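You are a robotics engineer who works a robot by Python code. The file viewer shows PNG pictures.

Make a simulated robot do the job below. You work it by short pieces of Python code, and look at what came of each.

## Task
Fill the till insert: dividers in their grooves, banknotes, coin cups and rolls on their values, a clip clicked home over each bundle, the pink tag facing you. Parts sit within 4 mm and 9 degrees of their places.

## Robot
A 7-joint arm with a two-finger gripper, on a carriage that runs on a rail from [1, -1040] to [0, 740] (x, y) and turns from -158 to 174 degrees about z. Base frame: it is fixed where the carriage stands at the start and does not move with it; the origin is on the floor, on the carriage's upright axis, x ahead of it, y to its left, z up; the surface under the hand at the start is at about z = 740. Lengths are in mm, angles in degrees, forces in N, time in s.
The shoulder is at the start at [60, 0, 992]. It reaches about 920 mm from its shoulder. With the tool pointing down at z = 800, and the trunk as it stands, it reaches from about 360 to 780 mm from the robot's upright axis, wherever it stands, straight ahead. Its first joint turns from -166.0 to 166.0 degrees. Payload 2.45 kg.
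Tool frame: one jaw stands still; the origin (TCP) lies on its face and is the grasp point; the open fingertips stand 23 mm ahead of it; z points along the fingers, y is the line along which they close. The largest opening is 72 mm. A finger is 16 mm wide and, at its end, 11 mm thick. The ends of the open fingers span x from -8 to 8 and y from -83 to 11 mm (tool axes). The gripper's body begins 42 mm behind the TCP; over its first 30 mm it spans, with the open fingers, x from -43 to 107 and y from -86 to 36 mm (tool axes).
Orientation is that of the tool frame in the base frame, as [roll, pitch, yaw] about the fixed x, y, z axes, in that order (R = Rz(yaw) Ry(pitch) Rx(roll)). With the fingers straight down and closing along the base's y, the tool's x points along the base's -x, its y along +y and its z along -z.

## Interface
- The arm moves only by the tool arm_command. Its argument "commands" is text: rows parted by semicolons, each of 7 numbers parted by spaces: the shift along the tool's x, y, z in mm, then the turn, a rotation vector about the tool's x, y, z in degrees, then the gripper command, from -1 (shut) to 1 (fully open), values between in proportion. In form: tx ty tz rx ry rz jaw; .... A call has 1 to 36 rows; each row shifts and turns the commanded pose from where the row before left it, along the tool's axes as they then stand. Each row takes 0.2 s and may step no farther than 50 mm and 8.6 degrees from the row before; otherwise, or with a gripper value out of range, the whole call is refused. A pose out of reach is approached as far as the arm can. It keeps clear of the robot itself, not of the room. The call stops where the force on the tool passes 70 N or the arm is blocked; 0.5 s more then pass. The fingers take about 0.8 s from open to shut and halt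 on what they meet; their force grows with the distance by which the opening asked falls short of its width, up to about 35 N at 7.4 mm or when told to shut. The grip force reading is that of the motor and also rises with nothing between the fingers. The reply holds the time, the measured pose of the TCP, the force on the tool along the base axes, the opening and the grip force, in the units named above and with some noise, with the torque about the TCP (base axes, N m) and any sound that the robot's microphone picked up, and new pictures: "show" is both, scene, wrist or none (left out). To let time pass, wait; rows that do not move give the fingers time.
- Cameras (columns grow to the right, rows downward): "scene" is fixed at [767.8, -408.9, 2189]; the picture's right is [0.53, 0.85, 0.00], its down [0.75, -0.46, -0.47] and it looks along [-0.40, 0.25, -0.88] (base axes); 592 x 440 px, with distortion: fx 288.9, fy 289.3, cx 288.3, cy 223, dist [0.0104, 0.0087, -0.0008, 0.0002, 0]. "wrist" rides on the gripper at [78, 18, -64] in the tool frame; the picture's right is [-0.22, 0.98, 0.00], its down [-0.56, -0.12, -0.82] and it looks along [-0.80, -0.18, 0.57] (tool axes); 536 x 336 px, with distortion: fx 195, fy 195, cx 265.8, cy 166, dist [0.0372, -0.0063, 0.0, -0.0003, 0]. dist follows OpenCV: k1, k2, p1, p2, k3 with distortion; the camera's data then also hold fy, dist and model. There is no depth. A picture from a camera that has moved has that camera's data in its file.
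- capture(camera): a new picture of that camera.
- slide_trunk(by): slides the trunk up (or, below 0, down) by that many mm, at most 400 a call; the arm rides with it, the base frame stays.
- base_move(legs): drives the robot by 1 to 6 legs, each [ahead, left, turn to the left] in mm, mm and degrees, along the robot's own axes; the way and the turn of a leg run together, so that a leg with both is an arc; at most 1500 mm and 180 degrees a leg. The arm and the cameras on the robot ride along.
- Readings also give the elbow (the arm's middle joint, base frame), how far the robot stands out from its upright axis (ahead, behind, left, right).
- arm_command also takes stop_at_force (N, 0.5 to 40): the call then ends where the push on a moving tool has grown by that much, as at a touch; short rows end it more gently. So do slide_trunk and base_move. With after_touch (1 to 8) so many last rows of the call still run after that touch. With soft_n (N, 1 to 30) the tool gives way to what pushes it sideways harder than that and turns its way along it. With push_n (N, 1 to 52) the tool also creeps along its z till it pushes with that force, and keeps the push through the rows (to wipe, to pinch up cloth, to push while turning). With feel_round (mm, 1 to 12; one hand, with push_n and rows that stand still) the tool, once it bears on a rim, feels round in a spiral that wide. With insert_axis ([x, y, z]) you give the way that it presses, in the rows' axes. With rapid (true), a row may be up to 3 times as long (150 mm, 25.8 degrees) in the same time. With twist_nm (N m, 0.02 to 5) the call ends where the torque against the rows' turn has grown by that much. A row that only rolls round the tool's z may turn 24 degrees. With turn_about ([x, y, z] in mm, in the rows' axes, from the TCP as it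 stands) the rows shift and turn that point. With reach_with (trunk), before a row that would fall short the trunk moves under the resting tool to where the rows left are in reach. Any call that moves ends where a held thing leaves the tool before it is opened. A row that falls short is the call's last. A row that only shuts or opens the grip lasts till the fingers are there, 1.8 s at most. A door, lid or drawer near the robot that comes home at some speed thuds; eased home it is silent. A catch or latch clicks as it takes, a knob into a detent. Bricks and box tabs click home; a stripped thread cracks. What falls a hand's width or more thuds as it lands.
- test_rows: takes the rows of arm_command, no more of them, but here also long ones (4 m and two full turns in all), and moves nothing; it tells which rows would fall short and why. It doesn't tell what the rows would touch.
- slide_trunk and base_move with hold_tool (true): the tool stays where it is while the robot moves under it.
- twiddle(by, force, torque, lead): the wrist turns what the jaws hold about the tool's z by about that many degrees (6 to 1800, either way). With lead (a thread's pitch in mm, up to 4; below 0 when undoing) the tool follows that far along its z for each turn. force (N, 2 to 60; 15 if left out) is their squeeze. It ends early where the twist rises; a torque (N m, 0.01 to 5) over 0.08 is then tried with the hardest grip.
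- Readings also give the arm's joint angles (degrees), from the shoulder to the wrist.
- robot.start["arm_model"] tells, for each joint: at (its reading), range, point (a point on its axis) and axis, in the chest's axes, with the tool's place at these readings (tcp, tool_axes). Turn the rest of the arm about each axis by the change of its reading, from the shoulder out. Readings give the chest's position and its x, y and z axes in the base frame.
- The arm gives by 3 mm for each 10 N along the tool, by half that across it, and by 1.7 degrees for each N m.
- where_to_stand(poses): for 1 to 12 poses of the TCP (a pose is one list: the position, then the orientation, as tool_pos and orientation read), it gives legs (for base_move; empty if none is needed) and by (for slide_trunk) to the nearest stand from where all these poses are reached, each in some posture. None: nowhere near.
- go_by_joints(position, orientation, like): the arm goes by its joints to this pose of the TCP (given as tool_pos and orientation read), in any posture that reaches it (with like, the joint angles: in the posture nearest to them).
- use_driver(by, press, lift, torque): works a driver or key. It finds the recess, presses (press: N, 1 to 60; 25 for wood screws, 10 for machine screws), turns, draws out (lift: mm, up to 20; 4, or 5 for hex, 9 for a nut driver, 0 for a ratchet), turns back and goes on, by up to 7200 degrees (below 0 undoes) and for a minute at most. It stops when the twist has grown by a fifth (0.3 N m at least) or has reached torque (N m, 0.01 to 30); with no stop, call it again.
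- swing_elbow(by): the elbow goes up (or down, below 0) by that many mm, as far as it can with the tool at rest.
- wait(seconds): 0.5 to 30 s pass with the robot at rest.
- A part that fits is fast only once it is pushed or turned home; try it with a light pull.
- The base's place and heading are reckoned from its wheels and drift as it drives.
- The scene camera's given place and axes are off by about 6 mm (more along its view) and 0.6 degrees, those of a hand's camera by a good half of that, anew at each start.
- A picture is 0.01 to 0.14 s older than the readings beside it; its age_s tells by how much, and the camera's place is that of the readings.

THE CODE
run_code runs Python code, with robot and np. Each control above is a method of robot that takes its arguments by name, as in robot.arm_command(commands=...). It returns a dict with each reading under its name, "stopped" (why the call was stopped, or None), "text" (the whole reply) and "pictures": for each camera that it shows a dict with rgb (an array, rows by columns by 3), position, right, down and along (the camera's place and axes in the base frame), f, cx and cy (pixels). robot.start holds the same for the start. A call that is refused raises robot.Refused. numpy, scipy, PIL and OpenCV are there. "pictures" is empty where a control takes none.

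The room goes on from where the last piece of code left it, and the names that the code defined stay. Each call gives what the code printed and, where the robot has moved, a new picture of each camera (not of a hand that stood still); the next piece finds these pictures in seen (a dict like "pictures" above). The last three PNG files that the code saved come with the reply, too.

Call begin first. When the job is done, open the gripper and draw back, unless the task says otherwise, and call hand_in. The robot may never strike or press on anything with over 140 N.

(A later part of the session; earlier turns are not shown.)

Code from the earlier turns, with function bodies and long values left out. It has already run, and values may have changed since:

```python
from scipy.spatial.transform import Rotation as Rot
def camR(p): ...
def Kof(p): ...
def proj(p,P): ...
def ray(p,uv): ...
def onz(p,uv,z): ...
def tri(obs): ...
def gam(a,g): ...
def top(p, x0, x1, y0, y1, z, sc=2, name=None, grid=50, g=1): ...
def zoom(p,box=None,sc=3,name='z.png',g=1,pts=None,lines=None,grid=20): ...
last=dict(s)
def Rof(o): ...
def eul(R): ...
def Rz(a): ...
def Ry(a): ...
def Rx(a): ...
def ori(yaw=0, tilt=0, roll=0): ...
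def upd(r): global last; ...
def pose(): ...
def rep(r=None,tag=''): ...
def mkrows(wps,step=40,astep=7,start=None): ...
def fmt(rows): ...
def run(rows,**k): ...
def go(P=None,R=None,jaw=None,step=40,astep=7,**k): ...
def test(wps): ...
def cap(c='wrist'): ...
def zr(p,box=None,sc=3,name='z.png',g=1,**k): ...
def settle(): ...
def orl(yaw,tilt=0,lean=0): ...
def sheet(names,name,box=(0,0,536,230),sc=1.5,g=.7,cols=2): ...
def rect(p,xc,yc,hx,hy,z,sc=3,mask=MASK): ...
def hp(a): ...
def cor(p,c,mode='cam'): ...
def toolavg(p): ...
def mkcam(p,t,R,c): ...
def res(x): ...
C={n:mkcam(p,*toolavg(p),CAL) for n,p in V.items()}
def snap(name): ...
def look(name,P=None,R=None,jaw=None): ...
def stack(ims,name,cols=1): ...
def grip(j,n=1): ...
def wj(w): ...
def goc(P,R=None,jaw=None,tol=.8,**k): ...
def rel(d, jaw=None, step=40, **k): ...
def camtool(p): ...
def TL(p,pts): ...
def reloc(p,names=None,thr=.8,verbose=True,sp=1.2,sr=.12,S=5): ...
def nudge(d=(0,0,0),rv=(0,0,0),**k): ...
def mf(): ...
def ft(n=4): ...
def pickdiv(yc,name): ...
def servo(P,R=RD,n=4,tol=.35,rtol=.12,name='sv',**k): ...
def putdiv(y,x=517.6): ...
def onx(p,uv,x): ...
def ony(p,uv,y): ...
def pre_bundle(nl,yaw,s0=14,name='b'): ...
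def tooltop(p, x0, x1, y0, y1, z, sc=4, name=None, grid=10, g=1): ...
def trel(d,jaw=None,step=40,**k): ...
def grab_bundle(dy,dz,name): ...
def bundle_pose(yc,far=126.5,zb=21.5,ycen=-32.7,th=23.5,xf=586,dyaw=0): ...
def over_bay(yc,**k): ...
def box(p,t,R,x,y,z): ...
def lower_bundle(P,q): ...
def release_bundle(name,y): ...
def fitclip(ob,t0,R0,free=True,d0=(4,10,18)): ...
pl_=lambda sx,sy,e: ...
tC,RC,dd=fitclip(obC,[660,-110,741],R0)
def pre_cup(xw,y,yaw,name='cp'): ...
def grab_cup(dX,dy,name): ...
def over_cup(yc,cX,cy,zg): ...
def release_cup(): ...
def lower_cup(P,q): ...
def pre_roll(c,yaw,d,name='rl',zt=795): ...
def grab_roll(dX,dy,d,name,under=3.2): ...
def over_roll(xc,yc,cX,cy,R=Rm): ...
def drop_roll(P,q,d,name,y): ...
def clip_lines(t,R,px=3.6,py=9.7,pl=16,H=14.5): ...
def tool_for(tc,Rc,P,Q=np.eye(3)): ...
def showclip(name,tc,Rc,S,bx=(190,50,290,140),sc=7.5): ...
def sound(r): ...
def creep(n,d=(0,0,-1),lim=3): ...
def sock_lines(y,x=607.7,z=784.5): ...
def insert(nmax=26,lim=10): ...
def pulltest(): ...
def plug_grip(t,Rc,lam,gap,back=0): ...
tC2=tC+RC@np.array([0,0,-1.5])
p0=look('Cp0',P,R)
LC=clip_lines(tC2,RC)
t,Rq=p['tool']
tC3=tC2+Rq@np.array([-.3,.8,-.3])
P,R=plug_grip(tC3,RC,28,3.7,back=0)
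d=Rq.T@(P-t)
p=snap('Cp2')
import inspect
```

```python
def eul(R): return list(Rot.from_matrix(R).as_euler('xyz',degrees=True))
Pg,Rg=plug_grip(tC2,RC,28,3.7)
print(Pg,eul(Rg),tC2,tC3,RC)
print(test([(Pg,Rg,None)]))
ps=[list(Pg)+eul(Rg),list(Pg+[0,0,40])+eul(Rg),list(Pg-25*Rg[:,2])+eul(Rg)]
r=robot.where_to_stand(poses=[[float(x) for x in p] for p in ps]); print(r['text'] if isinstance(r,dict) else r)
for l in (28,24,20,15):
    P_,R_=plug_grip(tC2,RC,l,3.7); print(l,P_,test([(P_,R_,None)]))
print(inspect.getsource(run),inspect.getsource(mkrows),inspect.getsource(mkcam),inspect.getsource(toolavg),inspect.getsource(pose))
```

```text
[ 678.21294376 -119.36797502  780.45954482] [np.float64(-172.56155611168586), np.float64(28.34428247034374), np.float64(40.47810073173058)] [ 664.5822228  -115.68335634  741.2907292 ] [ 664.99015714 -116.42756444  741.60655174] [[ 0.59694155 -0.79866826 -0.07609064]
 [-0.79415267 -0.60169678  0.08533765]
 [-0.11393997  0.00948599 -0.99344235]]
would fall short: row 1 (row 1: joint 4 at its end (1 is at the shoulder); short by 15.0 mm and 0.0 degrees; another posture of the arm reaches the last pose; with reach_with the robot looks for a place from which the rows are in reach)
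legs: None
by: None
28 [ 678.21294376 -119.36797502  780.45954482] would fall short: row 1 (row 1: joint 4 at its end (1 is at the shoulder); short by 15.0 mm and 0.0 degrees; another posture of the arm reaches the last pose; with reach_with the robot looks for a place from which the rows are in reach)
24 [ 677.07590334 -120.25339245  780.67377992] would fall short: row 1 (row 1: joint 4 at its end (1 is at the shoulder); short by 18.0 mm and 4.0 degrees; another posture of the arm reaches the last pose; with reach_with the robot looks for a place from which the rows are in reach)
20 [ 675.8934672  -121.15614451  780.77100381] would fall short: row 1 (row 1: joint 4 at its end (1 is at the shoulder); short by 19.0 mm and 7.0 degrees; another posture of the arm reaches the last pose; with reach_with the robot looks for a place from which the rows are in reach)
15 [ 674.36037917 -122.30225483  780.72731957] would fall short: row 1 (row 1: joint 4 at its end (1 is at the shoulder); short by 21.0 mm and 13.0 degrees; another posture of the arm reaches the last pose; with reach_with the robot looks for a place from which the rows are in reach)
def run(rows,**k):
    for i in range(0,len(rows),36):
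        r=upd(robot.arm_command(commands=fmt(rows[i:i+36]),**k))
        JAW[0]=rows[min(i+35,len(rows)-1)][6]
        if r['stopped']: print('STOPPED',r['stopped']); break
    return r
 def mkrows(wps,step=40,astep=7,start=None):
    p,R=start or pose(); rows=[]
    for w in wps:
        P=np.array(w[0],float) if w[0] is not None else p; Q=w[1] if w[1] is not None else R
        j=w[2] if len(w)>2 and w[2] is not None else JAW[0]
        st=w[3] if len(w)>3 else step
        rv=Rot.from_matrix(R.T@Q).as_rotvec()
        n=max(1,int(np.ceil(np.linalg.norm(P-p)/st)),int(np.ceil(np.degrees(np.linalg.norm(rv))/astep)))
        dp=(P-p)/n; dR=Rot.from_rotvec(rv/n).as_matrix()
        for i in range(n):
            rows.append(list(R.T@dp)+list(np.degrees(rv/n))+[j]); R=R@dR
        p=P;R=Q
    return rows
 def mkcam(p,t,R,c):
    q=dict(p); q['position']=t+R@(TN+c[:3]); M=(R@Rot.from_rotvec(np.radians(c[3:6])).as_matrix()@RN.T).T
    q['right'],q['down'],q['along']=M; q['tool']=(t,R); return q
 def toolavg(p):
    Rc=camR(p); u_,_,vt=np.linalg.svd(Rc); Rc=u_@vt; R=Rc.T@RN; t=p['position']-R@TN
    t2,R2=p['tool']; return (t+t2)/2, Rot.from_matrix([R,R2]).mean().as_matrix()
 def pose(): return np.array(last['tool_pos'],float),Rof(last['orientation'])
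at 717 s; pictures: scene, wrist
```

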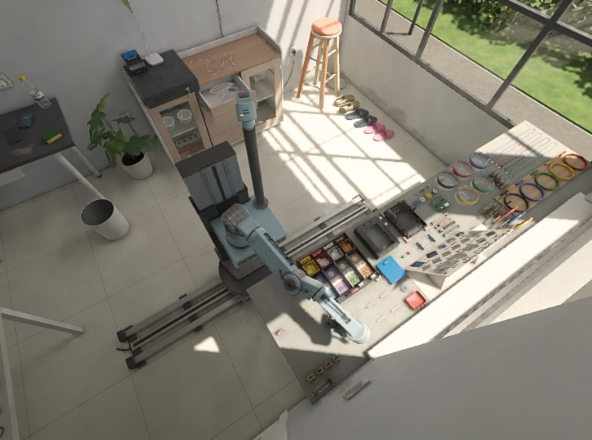

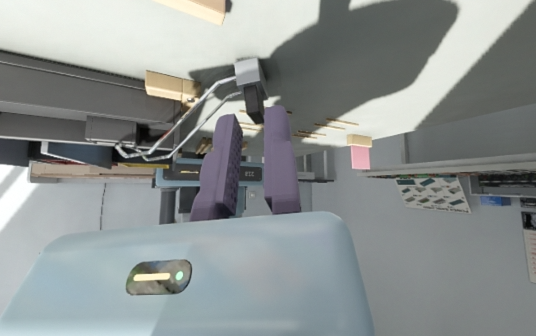

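```python
from scipy.optimize import least_squares
AM=robot.start['arm_model']
q0=np.array(AM['at']); QR=np.array(AM['range']); AP=np.array(AM['point']); AX=np.array(AM['axis']); AX/=np.linalg.norm(AX,axis=1)[:,None]
def fk(q,chest=None,full=False):
    if chest is None: chest=(np.array(last['chest position']),np.array(last['chest axes']).T)
    R=np.eye(3); t=np.zeros(3); pts=[]
    for i in range(7):
        pts.append(chest[0]+chest[1]@(t+R@AP[i]))
        Ri=Rot.from_rotvec(AX[i]*np.radians(q[i]-q0[i])).as_matrix()
        t=t+R@(AP[i]-Ri@AP[i]); R=R@Ri
    p=chest[0]+chest[1]@(t+R@np.array(AM['tcp'])); Rt=chest[1]@R@np.array(AM['tool_axes']).T
    return (p,Rt,np.array(pts)) if full else (p,Rt)
q=np.array(last['joint angles']); print(fk(q,full=True),pose())
def iks(P,R,chest=None,n=40,seed=0):
    rng=np.random.default_rng(seed); out=[]
    for k in range(n):
        x0=rng.uniform(QR[:,0]+5,QR[:,1]-5)
        def f(x):
            p,Rt=fk(x,chest); return np.r_[(p-P),Rot.from_matrix(Rt@R.T).as_rotvec()*300, 0.02*((x-QR.mean(1))/(QR[:,1]-QR[:,0])*2)**3]
        s=least_squares(f,x0,bounds=(QR[:,0],QR[:,1]),max_nfev=60)
        if np.linalg.norm(s.fun[:6])<.5: out.append(s.x)
    return out
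import time; t0=time.time()
for s in iks(Pg,Rg,n=14): print(np.round(s),np.round(fk(s,full=True)[2][[3,5]]).tolist())
print(time.time()-t0)
```

```text
(array([ 689.75401239, -115.5443972 ,  796.07586218]), array([[ 0.67082152,  0.59502319, -0.44266032],
       [ 0.56763058, -0.79608147, -0.20988583],
       [-0.47727954, -0.11047136, -0.87177998]]), array([[  60.6       , -249.39      ,  823.6       ],
       [  60.6       , -249.39      ,  992.        ],
       [ 178.5541744 , -219.73283816,  986.64567682],
       [ 459.66821768, -178.20297088,  948.57105954],
       [ 555.71874968, -126.92941158,  967.92755957],
       [ 770.13462628,  -77.43238434,  954.39518697],
       [ 739.14077628,  -92.11858908,  893.37306558]])) (array([ 687.4, -114.8,  796.2]), array([[ 0.67187209,  0.59406588, -0.44235012],
       [ 0.56777593, -0.79661327, -0.20745549],
       [-0.47562421, -0.1117722 , -0.87251853]]))
[155. -84. 133.  35.  -6. 123.  99.] [[441.0, -104.0, 1012.0], [758.0, -82.0, 939.0]]
[ 156.  -83.  138.   35. -106. -121.    4.] [[442.0, -109.0, 1016.0], [758.0, -82.0, 939.0]]
[-18.  79. -18.  35. -29. 117. 111.] [[450.0, -134.0, 1031.0], [758.0, -82.0, 939.0]]
[ -9.  79.  17.  35. -61. 119. 121.] [[460.0, -175.0, 1031.0], [758.0, -82.0, 939.0]]
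[ -23.   82.  -36.   35. -113. -120.    5.] [[444.0, -114.0, 1021.0], [758.0, -82.0, 939.0]]
[ -24.   83.  -44.   35. -103. -122.    4.] [[442.0, -106.0, 1014.0], [758.0, -82.0, 939.0]]
[   1.   90.   73.   35.  163. -141.   49.] [[467.0, -223.0, 983.0], [758.0, -82.0, 939.0]]
[-17.  79. -12.  35. -34. 117. 113.] [[451.0, -140.0, 1033.0], [758.0, -82.0, 939.0]]
[   1.   89.   72.   35.  163. -141.   48.] [[467.0, -222.0, 984.0], [758.0, -82.0, 939.0]]
[ -7.  80.  27.  35. -72. 121. 123.] [[462.0, -187.0, 1026.0], [758.0, -82.0, 939.0]]
5.907238245010376
at 717 s; pictures: none, as the robot has not moved
```

```python
r=upd(robot.slide_trunk(by=90)); rep(); print(last['joint angles'],last['chest position'])
Ppre=Pg-22*Rg[:,2]
r=upd(robot.go_by_joints(position=[float(x) for x in Pg+[0,0,105]],orientation=[float(x) for x in eul(Rg)],like=[-17,79,-12,35,-34,117,113])); rep(); print(last['joint angles'],last['chest position'])
```

```text
t 718.4 pos [689.0, -115.9, 887.2] ori [-172.7, 28.4, 40.2] F [0.3, 0.2, -0.5] T [0.0, -0.01, -0.02] w 15.4 gf 0.1 stop None
[-14.2, 92.3, -48.0, 1.6, -24.4, 154.7, 87.5] [-0.8, -249.7, 1078.6]
 t 720.4 pos [677.6, -119.9, 886.6] ori [-172.5, 28.4, 40.2] F [0.3, 0.8, 0.2] T [0.0, -0.01, 0.01] w 15.4 gf 0.0 stop None
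[-17.3, 78.2, -14.2, 34.7, -33.2, 118.8, 111.1] [-0.5, -249.3, 1084.5]
at 720 s; pictures: scene, wrist
```

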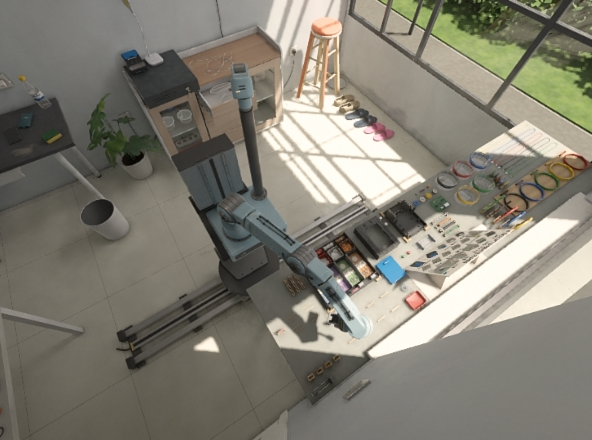

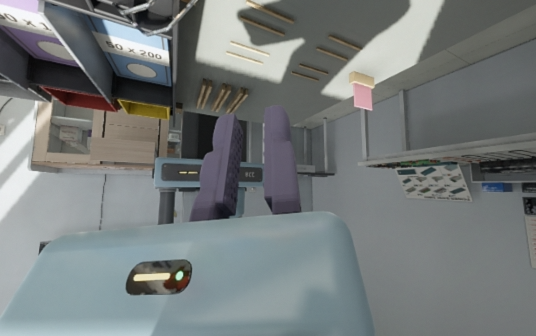

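```python
r=upd(robot.slide_trunk(by=-60)); rep()
Ppre=Pg-17*RC[:,2]
print(test([(Ppre,Rg,None),(Pg,Rg,None)]))
p=look('Cq1',Ppre,Rg)
print(last['joint angles'])
def fing_lines(p,w):
    t,R=p['tool']
    return box(None,t,R,(-8,8),(.7,11.7),(0,23))+box(None,t,R,(-8,8),(.7-w-11,.7-w),(0,23))
bx=(190,50,310,150)
stack([zoom(p,bx,6,None,g=.7,grid=5),zoom(p,bx,6,None,g=.7,grid=5,lines=clip_lines(tC2,RC))],'a.png',2)
```

```text
t 721.8 pos [678.4, -119.7, 826.3] ori [-172.5, 28.4, 40.2] F [0.1, -0.2, -0.8] T [0.0, 0.0, 0.03] w 15.4 gf 0.1 stop None
every row is in reach
Cq1 t 722.8 pos [679.4, -120.8, 796.5] ori [-172.6, 28.4, 40.7] F [-0.4, 0.1, 0.5] T [0.0, -0.01, 0.01] w 15.4 gf 0.0 stop None
   >> mean force: [-0.18, -0.38, 0.07]
   >> joints allow a turn about the tool's z of: [70.0, -290.0]
[-16.9, 81.3, -14.0, 32.5, -32.5, 117.2, 111.8]
at 723 s; pictures: scene, wrist, a.png
```

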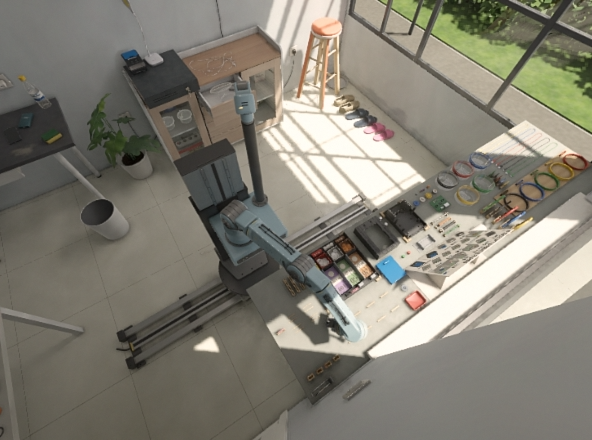

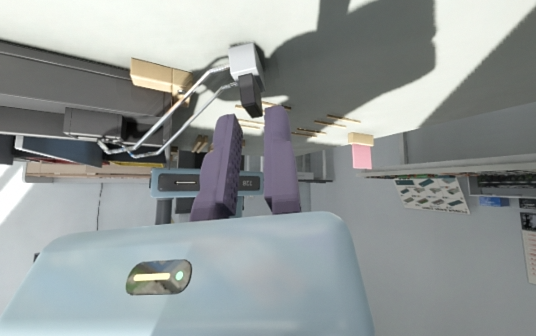

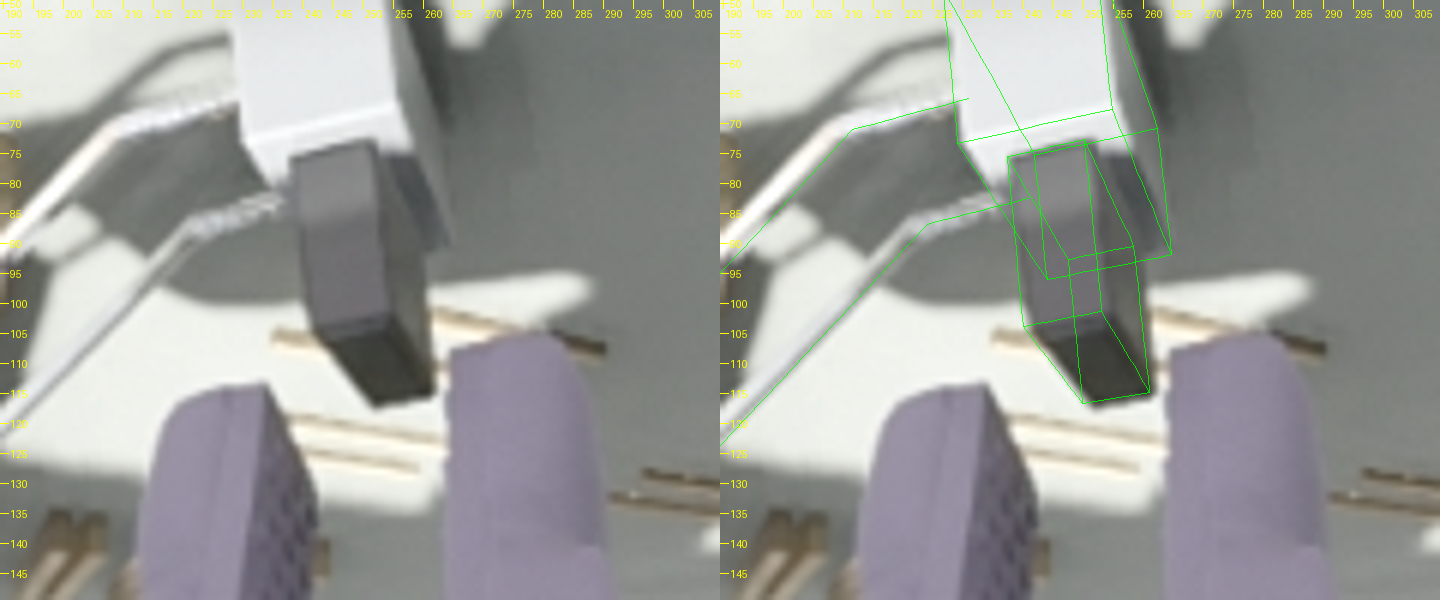

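```python
go(Pg,Rg,step=5,stop_at_force=4); rep()
settle(); p=snap('Cq2'); rep()
stack([zoom(p,bx,6,None,g=.7,grid=5),zoom(p,bx,6,None,g=.7,grid=5,lines=clip_lines(tC2,RC))],'a.png',2)
t,R=p['tool']; print(R.T@(tC2-t), R.T@RC)
```

```text
t 724.0 pos [678.9, -119.6, 780.9] ori [-172.5, 28.4, 40.7] F [0.2, -0.1, -0.9] T [0.02, -0.01, 0.0] w 15.4 gf 0.0 stop None
   >> joints allow a turn about the tool's z of: [70.0, -290.0]
 t 724.5 pos [679.1, -119.8, 781.2] ori [-172.6, 28.4, 40.7] F [-0.3, 0.4, 0.7] T [0.01, 0.0, 0.04] w 15.4 gf 0.0 stop None
   >> mean force: [0.16, -0.08, 0.05]
   >> joints allow a turn about the tool's z of: [70.0, -290.0]
[11.47083789 -6.81756765 38.57298946] [[-0.00297386 -0.88244509  0.47040602]
 [ 0.99999284 -0.00372493 -0.00066583]
 [ 0.00233979  0.47040067  0.88244985]]
at 725 s; pictures: scene, wrist, a.png
```

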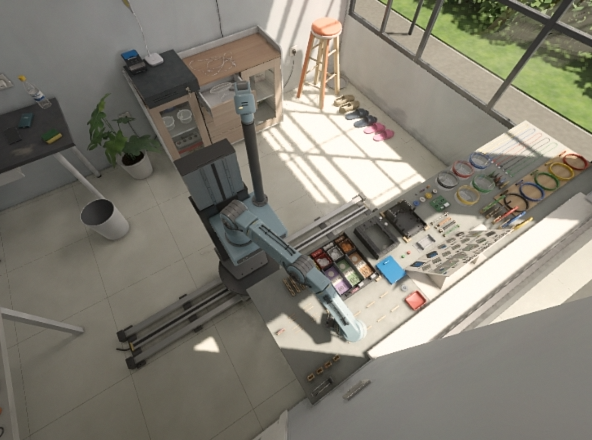

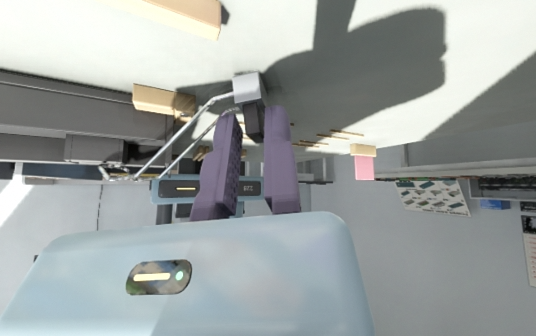

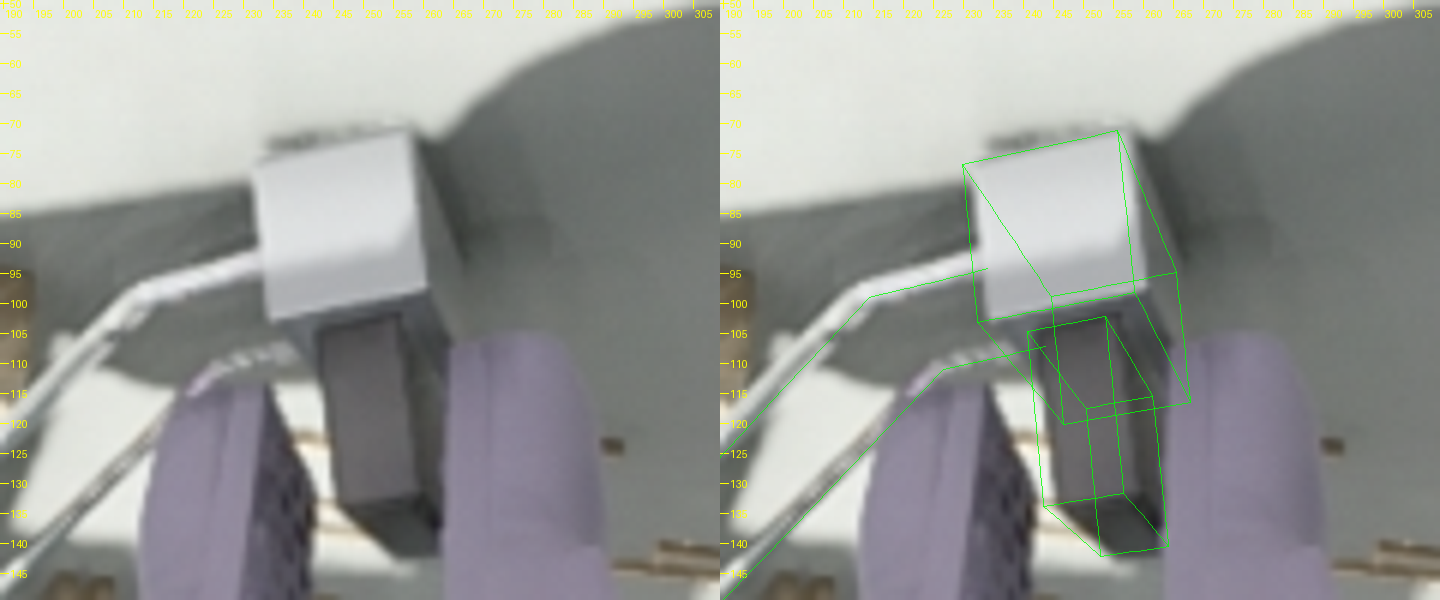

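```python
trel((0,-2.6,0),stop_at_force=3); rep()
for w in (12,8.5,5): grip(wj(w),2)
grip(-1,2); settle(); p=snap('Cq3'); rep()
stack([zoom(p,bx,6,None,g=.7,grid=5),zoom(p,bx,6,None,g=.7,grid=5,lines=clip_lines(tC2,RC))],'a.png',2)
t,R=p['tool']; print(R.T@(tC2-t), R.T@RC)
```

```text
t 725.1 pos [676.2, -117.3, 780.6] ori [-172.7, 28.4, 40.7] F [0.2, -0.3, 0.1] T [0.0, 0.02, -0.01] w 15.4 gf 0.0 stop None
   >> joints allow a turn about the tool's z of: [110.0, -290.0]
 t 728.7 pos [676.1, -116.8, 780.6] ori [-172.6, 28.4, 40.7] F [0.0, 0.5, 0.3] T [-0.01, -0.01, 0.0] w 8.2 gf 28.1 stop None
   >> mean force: [-0.08, 0.33, 0.44]
   >> joints allow a turn about the tool's z of: [110.0, -290.0]
[11.6290791  -3.27086592 38.84008148] [[-0.00318121 -0.88245816  0.47038013]
 [ 0.9999931  -0.00370972 -0.00019662]
 [ 0.00191849  0.47037626  0.88246388]]
at 729 s; pictures: scene, wrist, a.png
```

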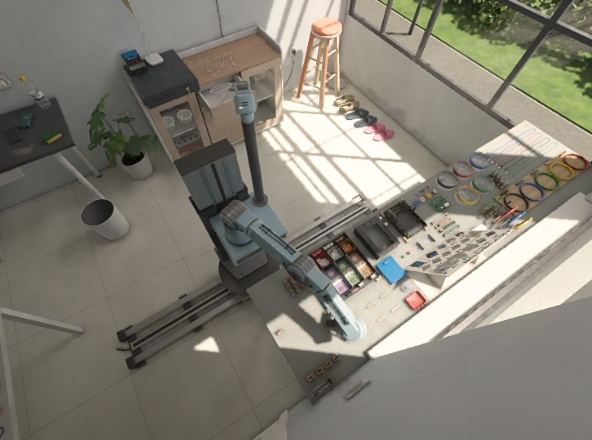

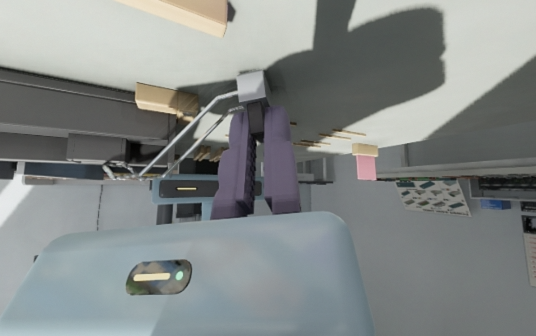

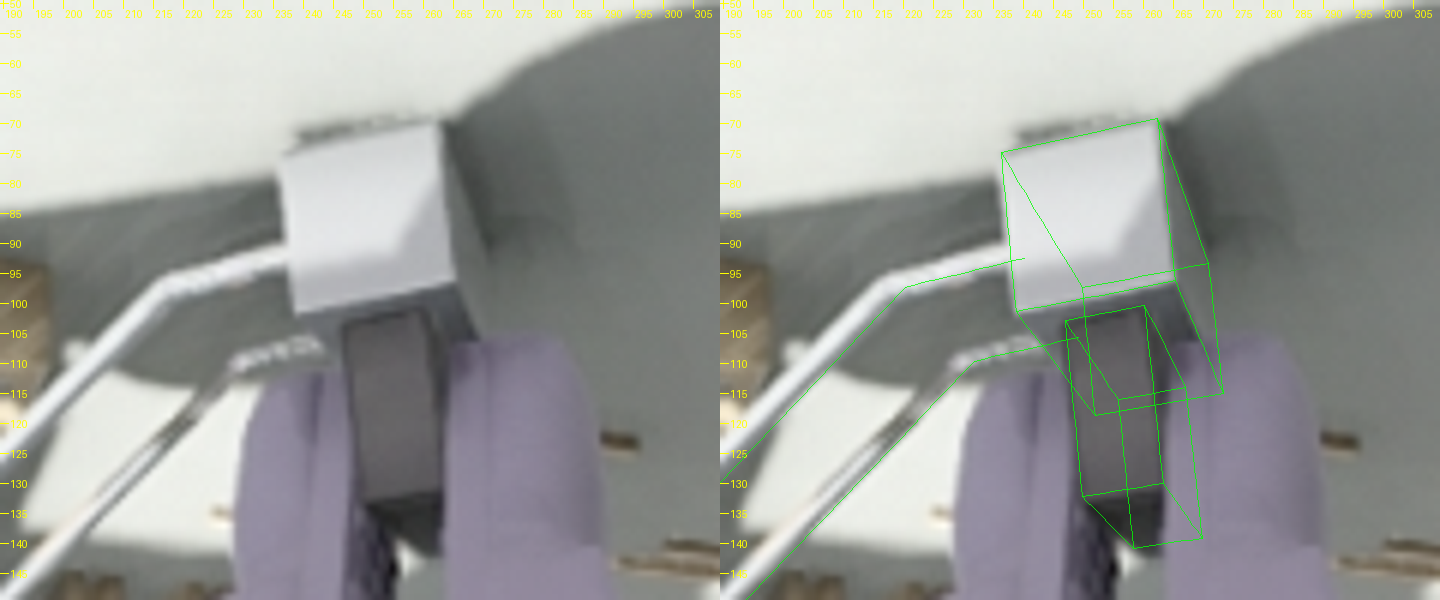

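```python
tcC=R.T@(tC2-t); RcC=R.T@RC; tcC[1]=-3.4
rel((0,0,15),step=5,stop_at_force=4); rep()
rel((0,0,70),step=15); settle(); p=snap('Cq4'); rep()
t,R=p['tool']
bx2=(90,50,310,200)
stack([zoom(p,bx2,3.5,None,g=.7,grid=10),zoom(p,bx2,3.5,None,g=.7,grid=10,lines=clip_lines(t+R@tcC,R@RcC))],'a.png',2)
print(last['joint angles'])
# target on side
Rside=np.array([[1,0,0],[0,0,-1],[0,1,0]]).T  # x_c=+x, y_c=-z, z_c=+y
print(Rside, np.linalg.det(Rside))
Rt=Rside@RcC.T; Pt=np.array([510,-275,753])-Rt@tcC
print(Pt,eul(Rt),Rt, eul(ori(-90,62)))
print(test([(Pt+[0,0,90],Rt,None),(Pt,Rt,None)]))
```

```text
t 729.7 pos [675.5, -118.0, 796.4] ori [-172.6, 28.3, 40.6] F [0.6, 0.1, 0.6] T [0.02, 0.0, 0.03] w 8.2 gf 27.4 stop None
   >> joints allow a turn about the tool's z of: [110.0, -290.0]
 t 731.6 pos [677.4, -116.8, 864.8] ori [-172.6, 28.4, 40.8] F [0.3, -0.3, 0.5] T [0.03, -0.02, -0.01] w 8.2 gf 27.3 stop None
   >> mean force: [0.37, -0.13, -0.07]
   >> joints allow a turn about the tool's z of: [110.0, -290.0]
[-18.1, 74.2, -15.5, 36.7, -34.6, 122.0, 108.2]
[[ 1  0  0]
 [ 0  0  1]
 [ 0 -1  0]] 1.0
[ 513.36245665 -314.74572513  761.01988961] [np.float64(179.5481337960012), np.float64(-61.94032693846259), np.float64(90.3874890342817)] [[-0.00318121  0.9999931   0.00191849]
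 [ 0.47038013 -0.00019662  0.88246388]
 [ 0.88245816  0.00370972 -0.47037626]] [np.float64(179.99999999999997), np.float64(-61.999999999999986), np.float64(90.00000000000003)]
every row is in reach
at 732 s; pictures: scene, wrist, a.png
```

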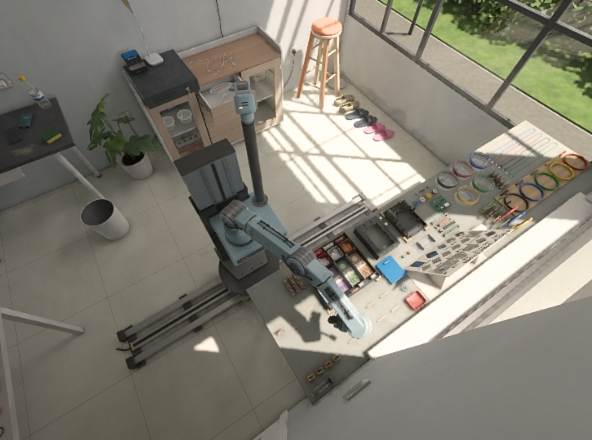

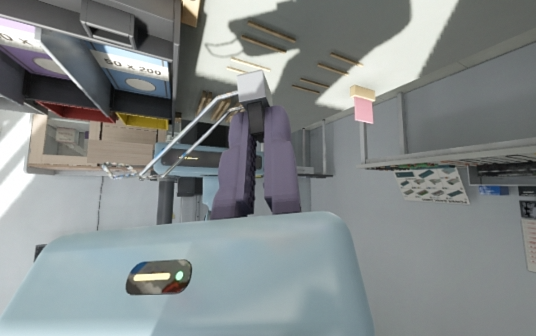

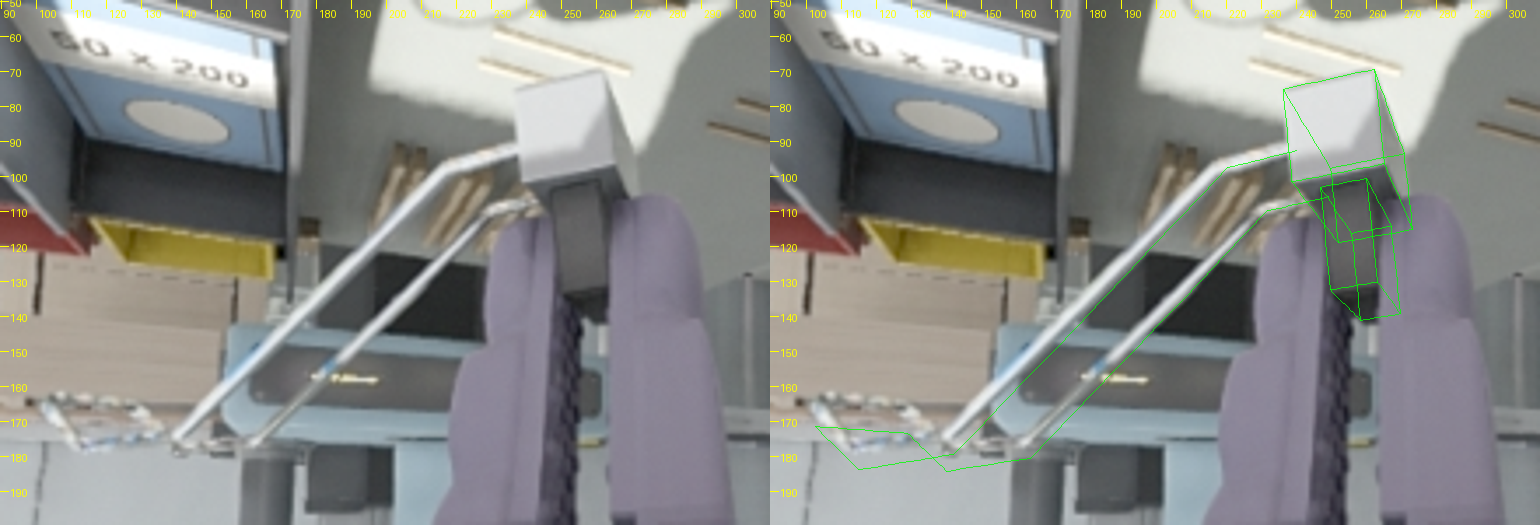

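```python
wps=[([640,-160,900],Rg,None),([540,-270,900],ori(-105,20),None),([513,-315,870],Rt,None)]
print(test(wps))
run(mkrows(wps,25,6)); settle(); p=snap('Cq5'); rep(); print(last['joint angles'])
t,R=p['tool']
zoom(p,None,2.5,'a.png',g=.8,lines=clip_lines(np.array([510,-275,753.]),Rside));
```

```text
every row is in reach
 t 736.8 pos [512.7, -315.3, 869.9] ori [179.0, -61.9, 90.9] F [-0.2, 0.5, -1.0] T [0.02, 0.0, 0.0] w 8.2 gf 27.9 stop None
   >> mean force: [-0.1, 0.34, 0.05]
   >> joints allow a turn about the tool's z of: [240.0, -260.0]
[56.2, 62.3, 43.7, 105.2, 6.1, 61.2, 32.7]
at 737 s; pictures: scene, wrist, a.png
```

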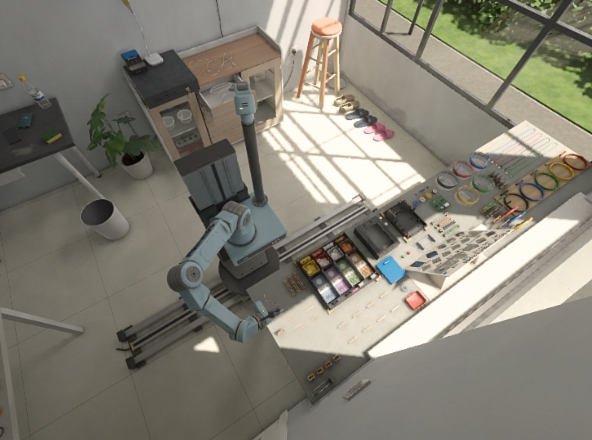

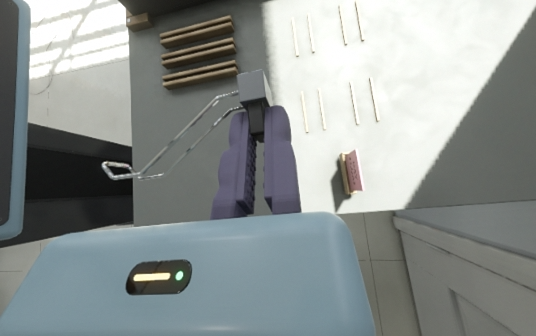

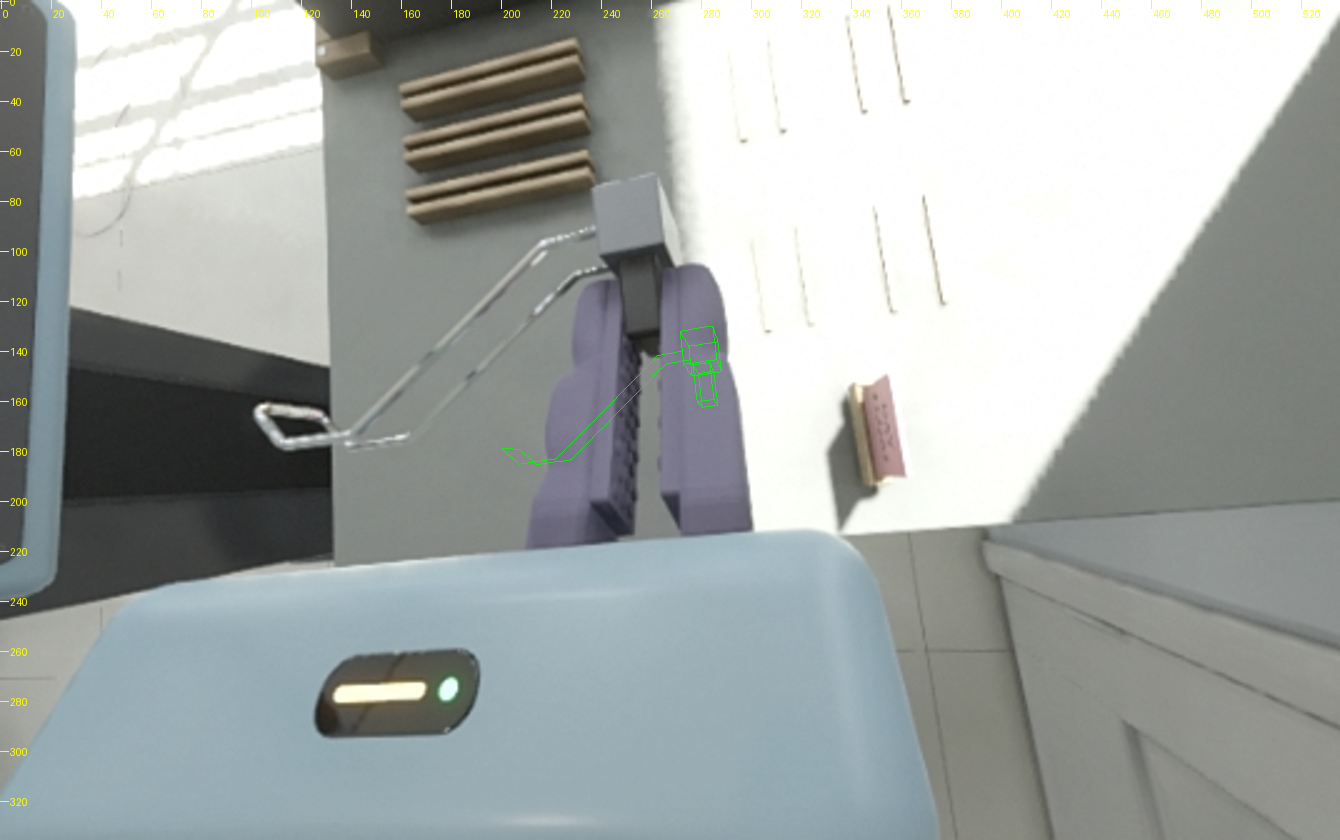

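```python
Pt2=Pt+[-4,0,0]
go(Pt2+[0,0,45],Rt,step=20); settle(); p=snap('Cq6'); rep()
go(Pt2+[0,0,8],Rt,step=6,stop_at_force=3); rep()
settle(); p=snap('Cq7'); rep()
t,R=p['tool']; print(t+R@tcC)
stack([zoom(p,bx2,3.5,None,g=.9,grid=10),zoom(p,bx2,3.5,None,g=.9,grid=10,lines=clip_lines(t+R@tcC,R@RcC))],'a.png',2)
```

```text
t 738.5 pos [508.3, -315.8, 807.1] ori [179.7, -62.1, 90.1] F [-0.7, 0.3, 0.2] T [-0.01, 0.01, -0.02] w 8.2 gf 27.8 stop None
   >> mean force: [0.67, -0.06, 0.17]
   >> joints allow a turn about the tool's z of: [240.0, -260.0]
 t 740.4 pos [509.6, -311.5, 767.8] ori [179.7, -62.1, 90.1] F [0.2, -0.2, -1.1] T [-0.01, 0.01, -0.05] w 8.2 gf 28.4 stop None
   >> joints allow a turn about the tool's z of: [240.0, -250.0]
 t 740.9 pos [509.5, -311.7, 768.1] ori [179.7, -62.1, 90.1] F [0.5, 0.2, -0.4] T [-0.01, 0.0, 0.0] w 8.2 gf 27.9 stop None
   >> mean force: [0.25, 0.18, 0.03]
   >> joints allow a turn about the tool's z of: [240.0, -250.0]
[ 505.12052894 -272.39932127  760.17497786]
at 741 s; pictures: scene, wrist, a.png
```

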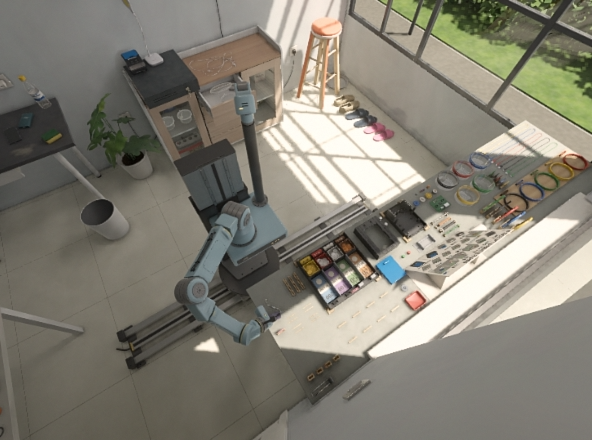

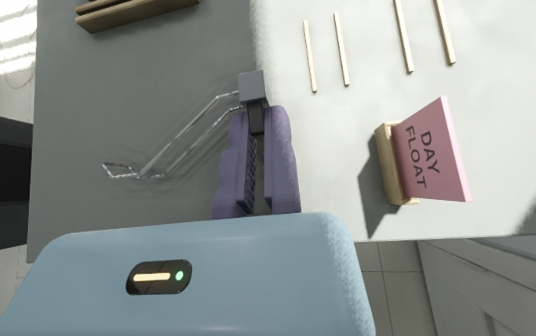

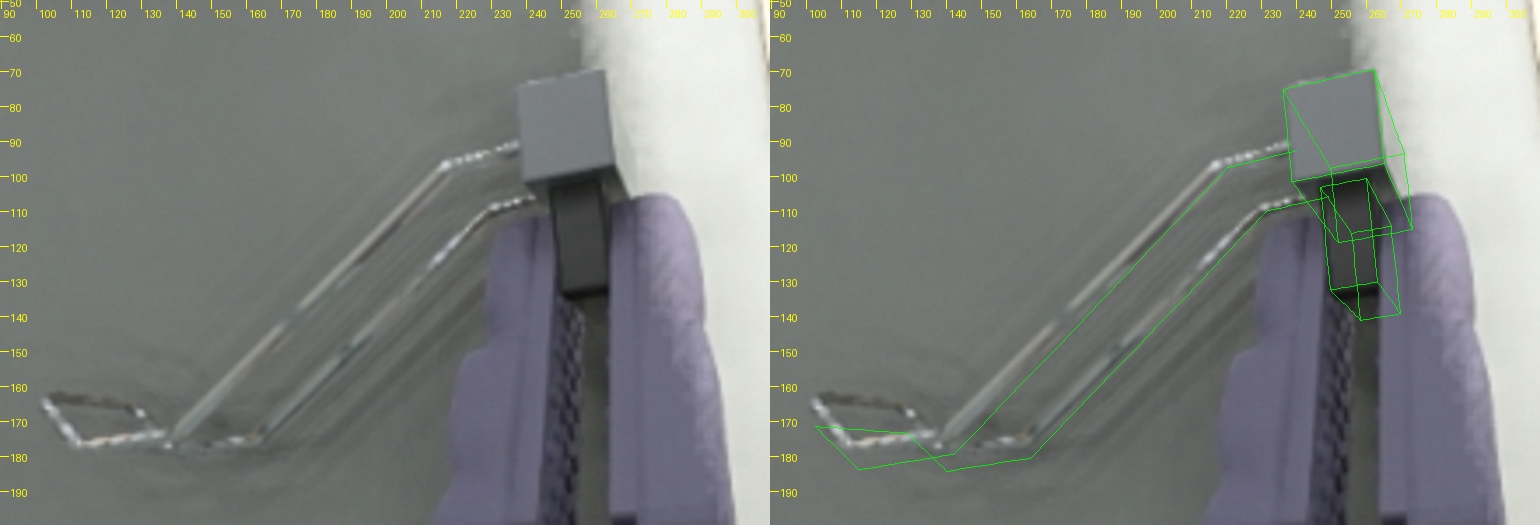

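```python
nudge((0,-1.5,-3))
F=creep(8,(0,0,-1),lim=1.5)
t,R=pose(); print(t+R@tcC)
```

```text
[510.3, -314.7, 764.0] [-0.1  0.4 -0.3] [-0.01, 0.03, -0.02] []
[510.5, -313.8, 763.9] [-0.3 -0.3 -0.2] [0.0, 0.0, 0.04] []
[508.8, -315.2, 762.8] [-0.2 -0.1 -0. ] [0.0, -0.04, 0.01] []
[508.0, -313.9, 761.1] [ 0.1 -0.2 -0.6] [0.0, 0.01, 0.0] []
[507.3, -314.0, 761.3] [ 0.2 -0.2  1.4] [0.05, -0.02, -0.01] []
[507.3, -314.1, 761.1] [0.1 0.1 6. ] [0.16, 0.0, 0.01] []
[ 504.0355979  -274.29525598  753.33640273]
at 747 s; pictures: scene, wrist
```

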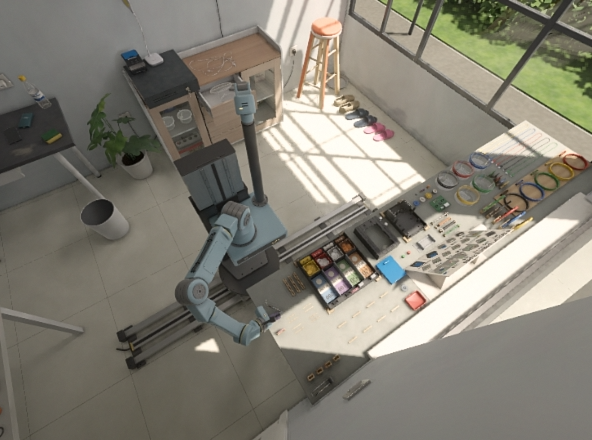

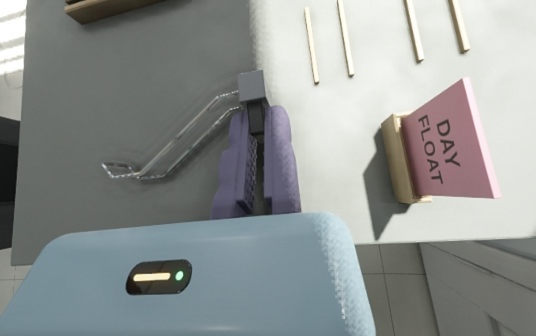

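```python
nudge((0,0,.8)); 
for w in (6,10,14.5): grip(wj(w),2)
settle(); rep()
trel((0,2.8,0),stop_at_force=3)
p=snap('Cq8'); t,R=p['tool']
trel((0,0,-22),step=5,stop_at_force=2.5); rep()
settle(); p2=snap('Cq9')
tS=np.array([504.,-274.3,753.]); RS=Rside.astype(float)
stack([zoom(p,bx2,3.5,None,g=.9,grid=10,lines=clip_lines(tS,RS)),zoom(p2,(90,20,310,170),3.5,None,g=.9,grid=10,lines=clip_lines(tS,RS))],'a.png',2)
```

```text
t 750.4 pos [507.8, -314.5, 758.7] ori [179.6, -61.9, 90.3] F [0.3, -0.2, 0.5] T [-0.01, -0.03, -0.01] w 14.1 gf 0.0 stop None
   >> mean force: [-0.32, -0.09, -0.1]
   >> joints allow a turn about the tool's z of: [240.0, -250.0]
 t 752.3 pos [512.4, -333.7, 769.8] ori [179.6, -62.0, 90.3] F [0.0, 1.3, -0.6] T [-0.01, 0.01, 0.02] w 14.1 gf 0.1 stop None
   >> joints allow a turn about the tool's z of: [240.0, -250.0]
at 753 s; pictures: scene, wrist, a.png
```

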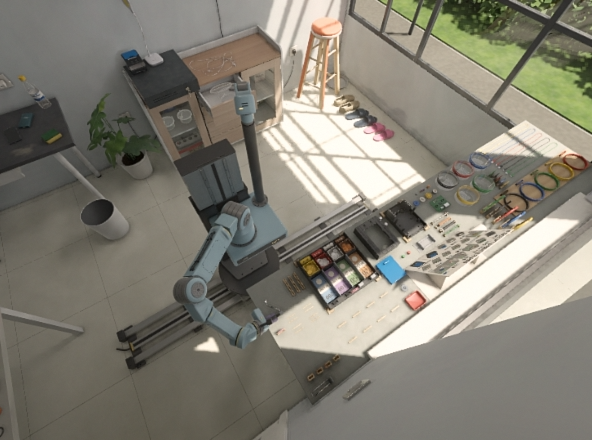

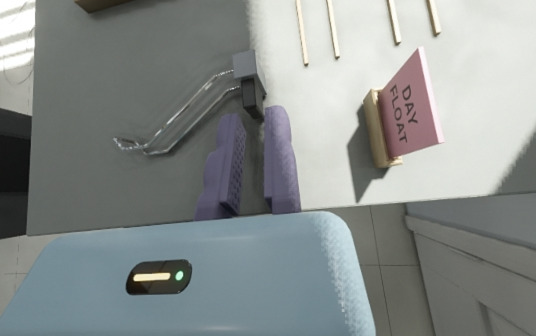

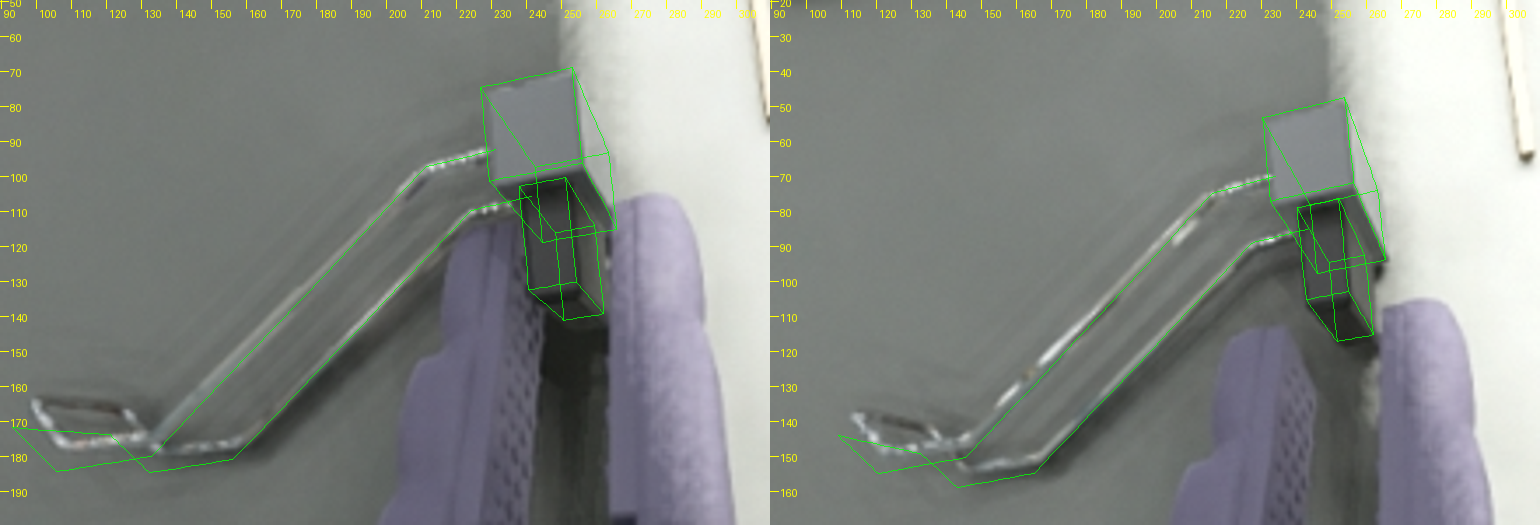

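```python
rel((0,0,130),step=25); rep()
def head_grip(t,Rc,gap=0,back=0,th=33,w0=11.6,a0=1.25):
    # tool approaches the head top, leaning toward -y_c ; fixed finger on wire side
    s_,c_=np.sin(np.radians(th)),np.cos(np.radians(th))
    zc=np.array([0,s_,-c_]); yc=np.array([-1.,0,0]); xc=np.cross(yc,zc)
    Rct=np.array([xc,yc,zc]).T
    o=np.array([-7+.7-gap,13,0])   # corner: head top, lower side
    tip=o+w0*xc+a0*zc
    return t+Rc@(tip-(23+back)*zc),Rc@Rct
Pr,Rr=head_grip(tS,RS,3); print(Pr,Rr,ori(90,57))
Rins=ori(90,-33)
ch=(np.array(last['chest position']),np.eye(3)); print(ch, last['joint angles'])
print(test([([520,-260,930],ori(-20,10),None),([510,-240,900],ori(50,20),None),(Pr+[0,40,100],Rr,None),(Pr-30*Rr[:,2],Rr,None),(Pr,Rr,None),(Pr+[0,0,120],Rr,None),([560,-100,900],Rins,None),([600,30,870],Rins,None),([600,30,808],Rins,None)]))
for s in iks(Pr,Rr,n=8): print(np.round(s),np.round(fk(s,full=True)[2][[3,5]]).tolist())
```

```text
t 754.4 pos [511.0, -334.3, 900.2] ori [179.7, -61.9, 90.2] F [0.6, -0.2, 0.2] T [0.02, 0.01, -0.02] w 14.1 gf 0.0 stop None
   >> joints allow a turn about the tool's z of: [240.0, -260.0]
[ 494.7        -262.37672795  761.5744776 ] [[ 0.         -1.          0.        ]
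 [-0.54463904  0.         -0.83867057]
 [ 0.83867057  0.         -0.54463904]] [[-0.         -1.         -0.        ]
 [-0.54463904  0.         -0.83867057]
 [ 0.83867057  0.         -0.54463904]]
(array([   0. , -248.4, 1020.9]), array([[1., 0., 0.],
       [0., 1., 0.],
       [0., 0., 1.]])) [57.5, 58.8, 43.6, 103.9, 4.9, 67.1, 32.1]
every row is in reach
[ -8.  63.  12. 111. -98.  82. -28.] [[434.0, -187.0, 1172.0], [495.0, -110.0, 860.0]]
[-20.  62.  -3. 111. -85.  67. -28.] [[415.0, -122.0, 1177.0], [495.0, -110.0, 860.0]]
[  -6.   64.   16.  111. -101.   86.  -29.] [[437.0, -202.0, 1168.0], [495.0, -110.0, 860.0]]
[-24.  62.  -8. 111. -80.  62. -28.] [[407.0, -100.0, 1175.0], [495.0, -110.0, 860.0]]
[  -7.   63.   14.  111.  129.  -83. -160.] [[435.0, -193.0, 1171.0], [495.0, -110.0, 860.0]]
at 754 s; pictures: scene, wrist
```

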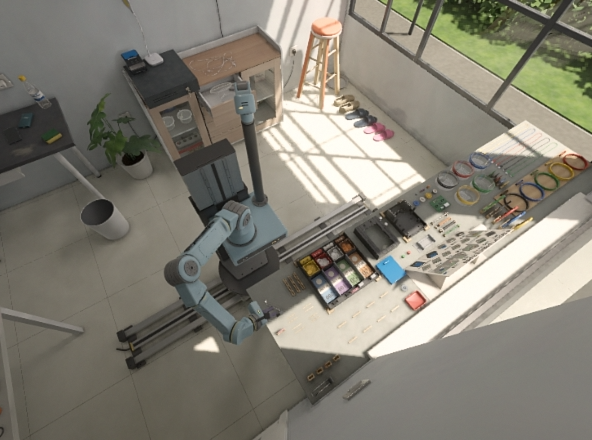

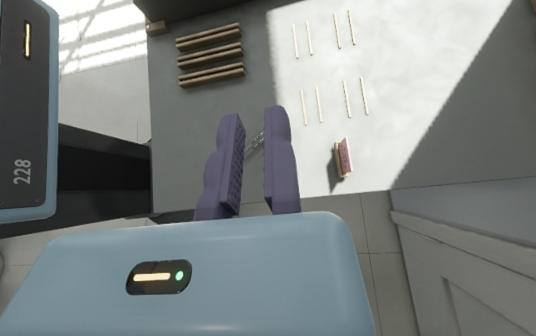

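```python
p=snap('Cq10')
stack([top(C['Cq5'],330,640,-360,-80,740,2.2,None,20,g=1.3),top(C['Cq10'],330,640,-360,-80,740,2.2,None,20,g=1.3)],'a.png',2)
stack([zoom(C['Cq7'],(280,0,480,120),4,None,g=2,grid=10),zoom(C['Cq6'],(60,0,260,120),4,None,g=.8,grid=10)],'b.png',2)
```

```text
at 754 s; pictures: a.png, b.png
```

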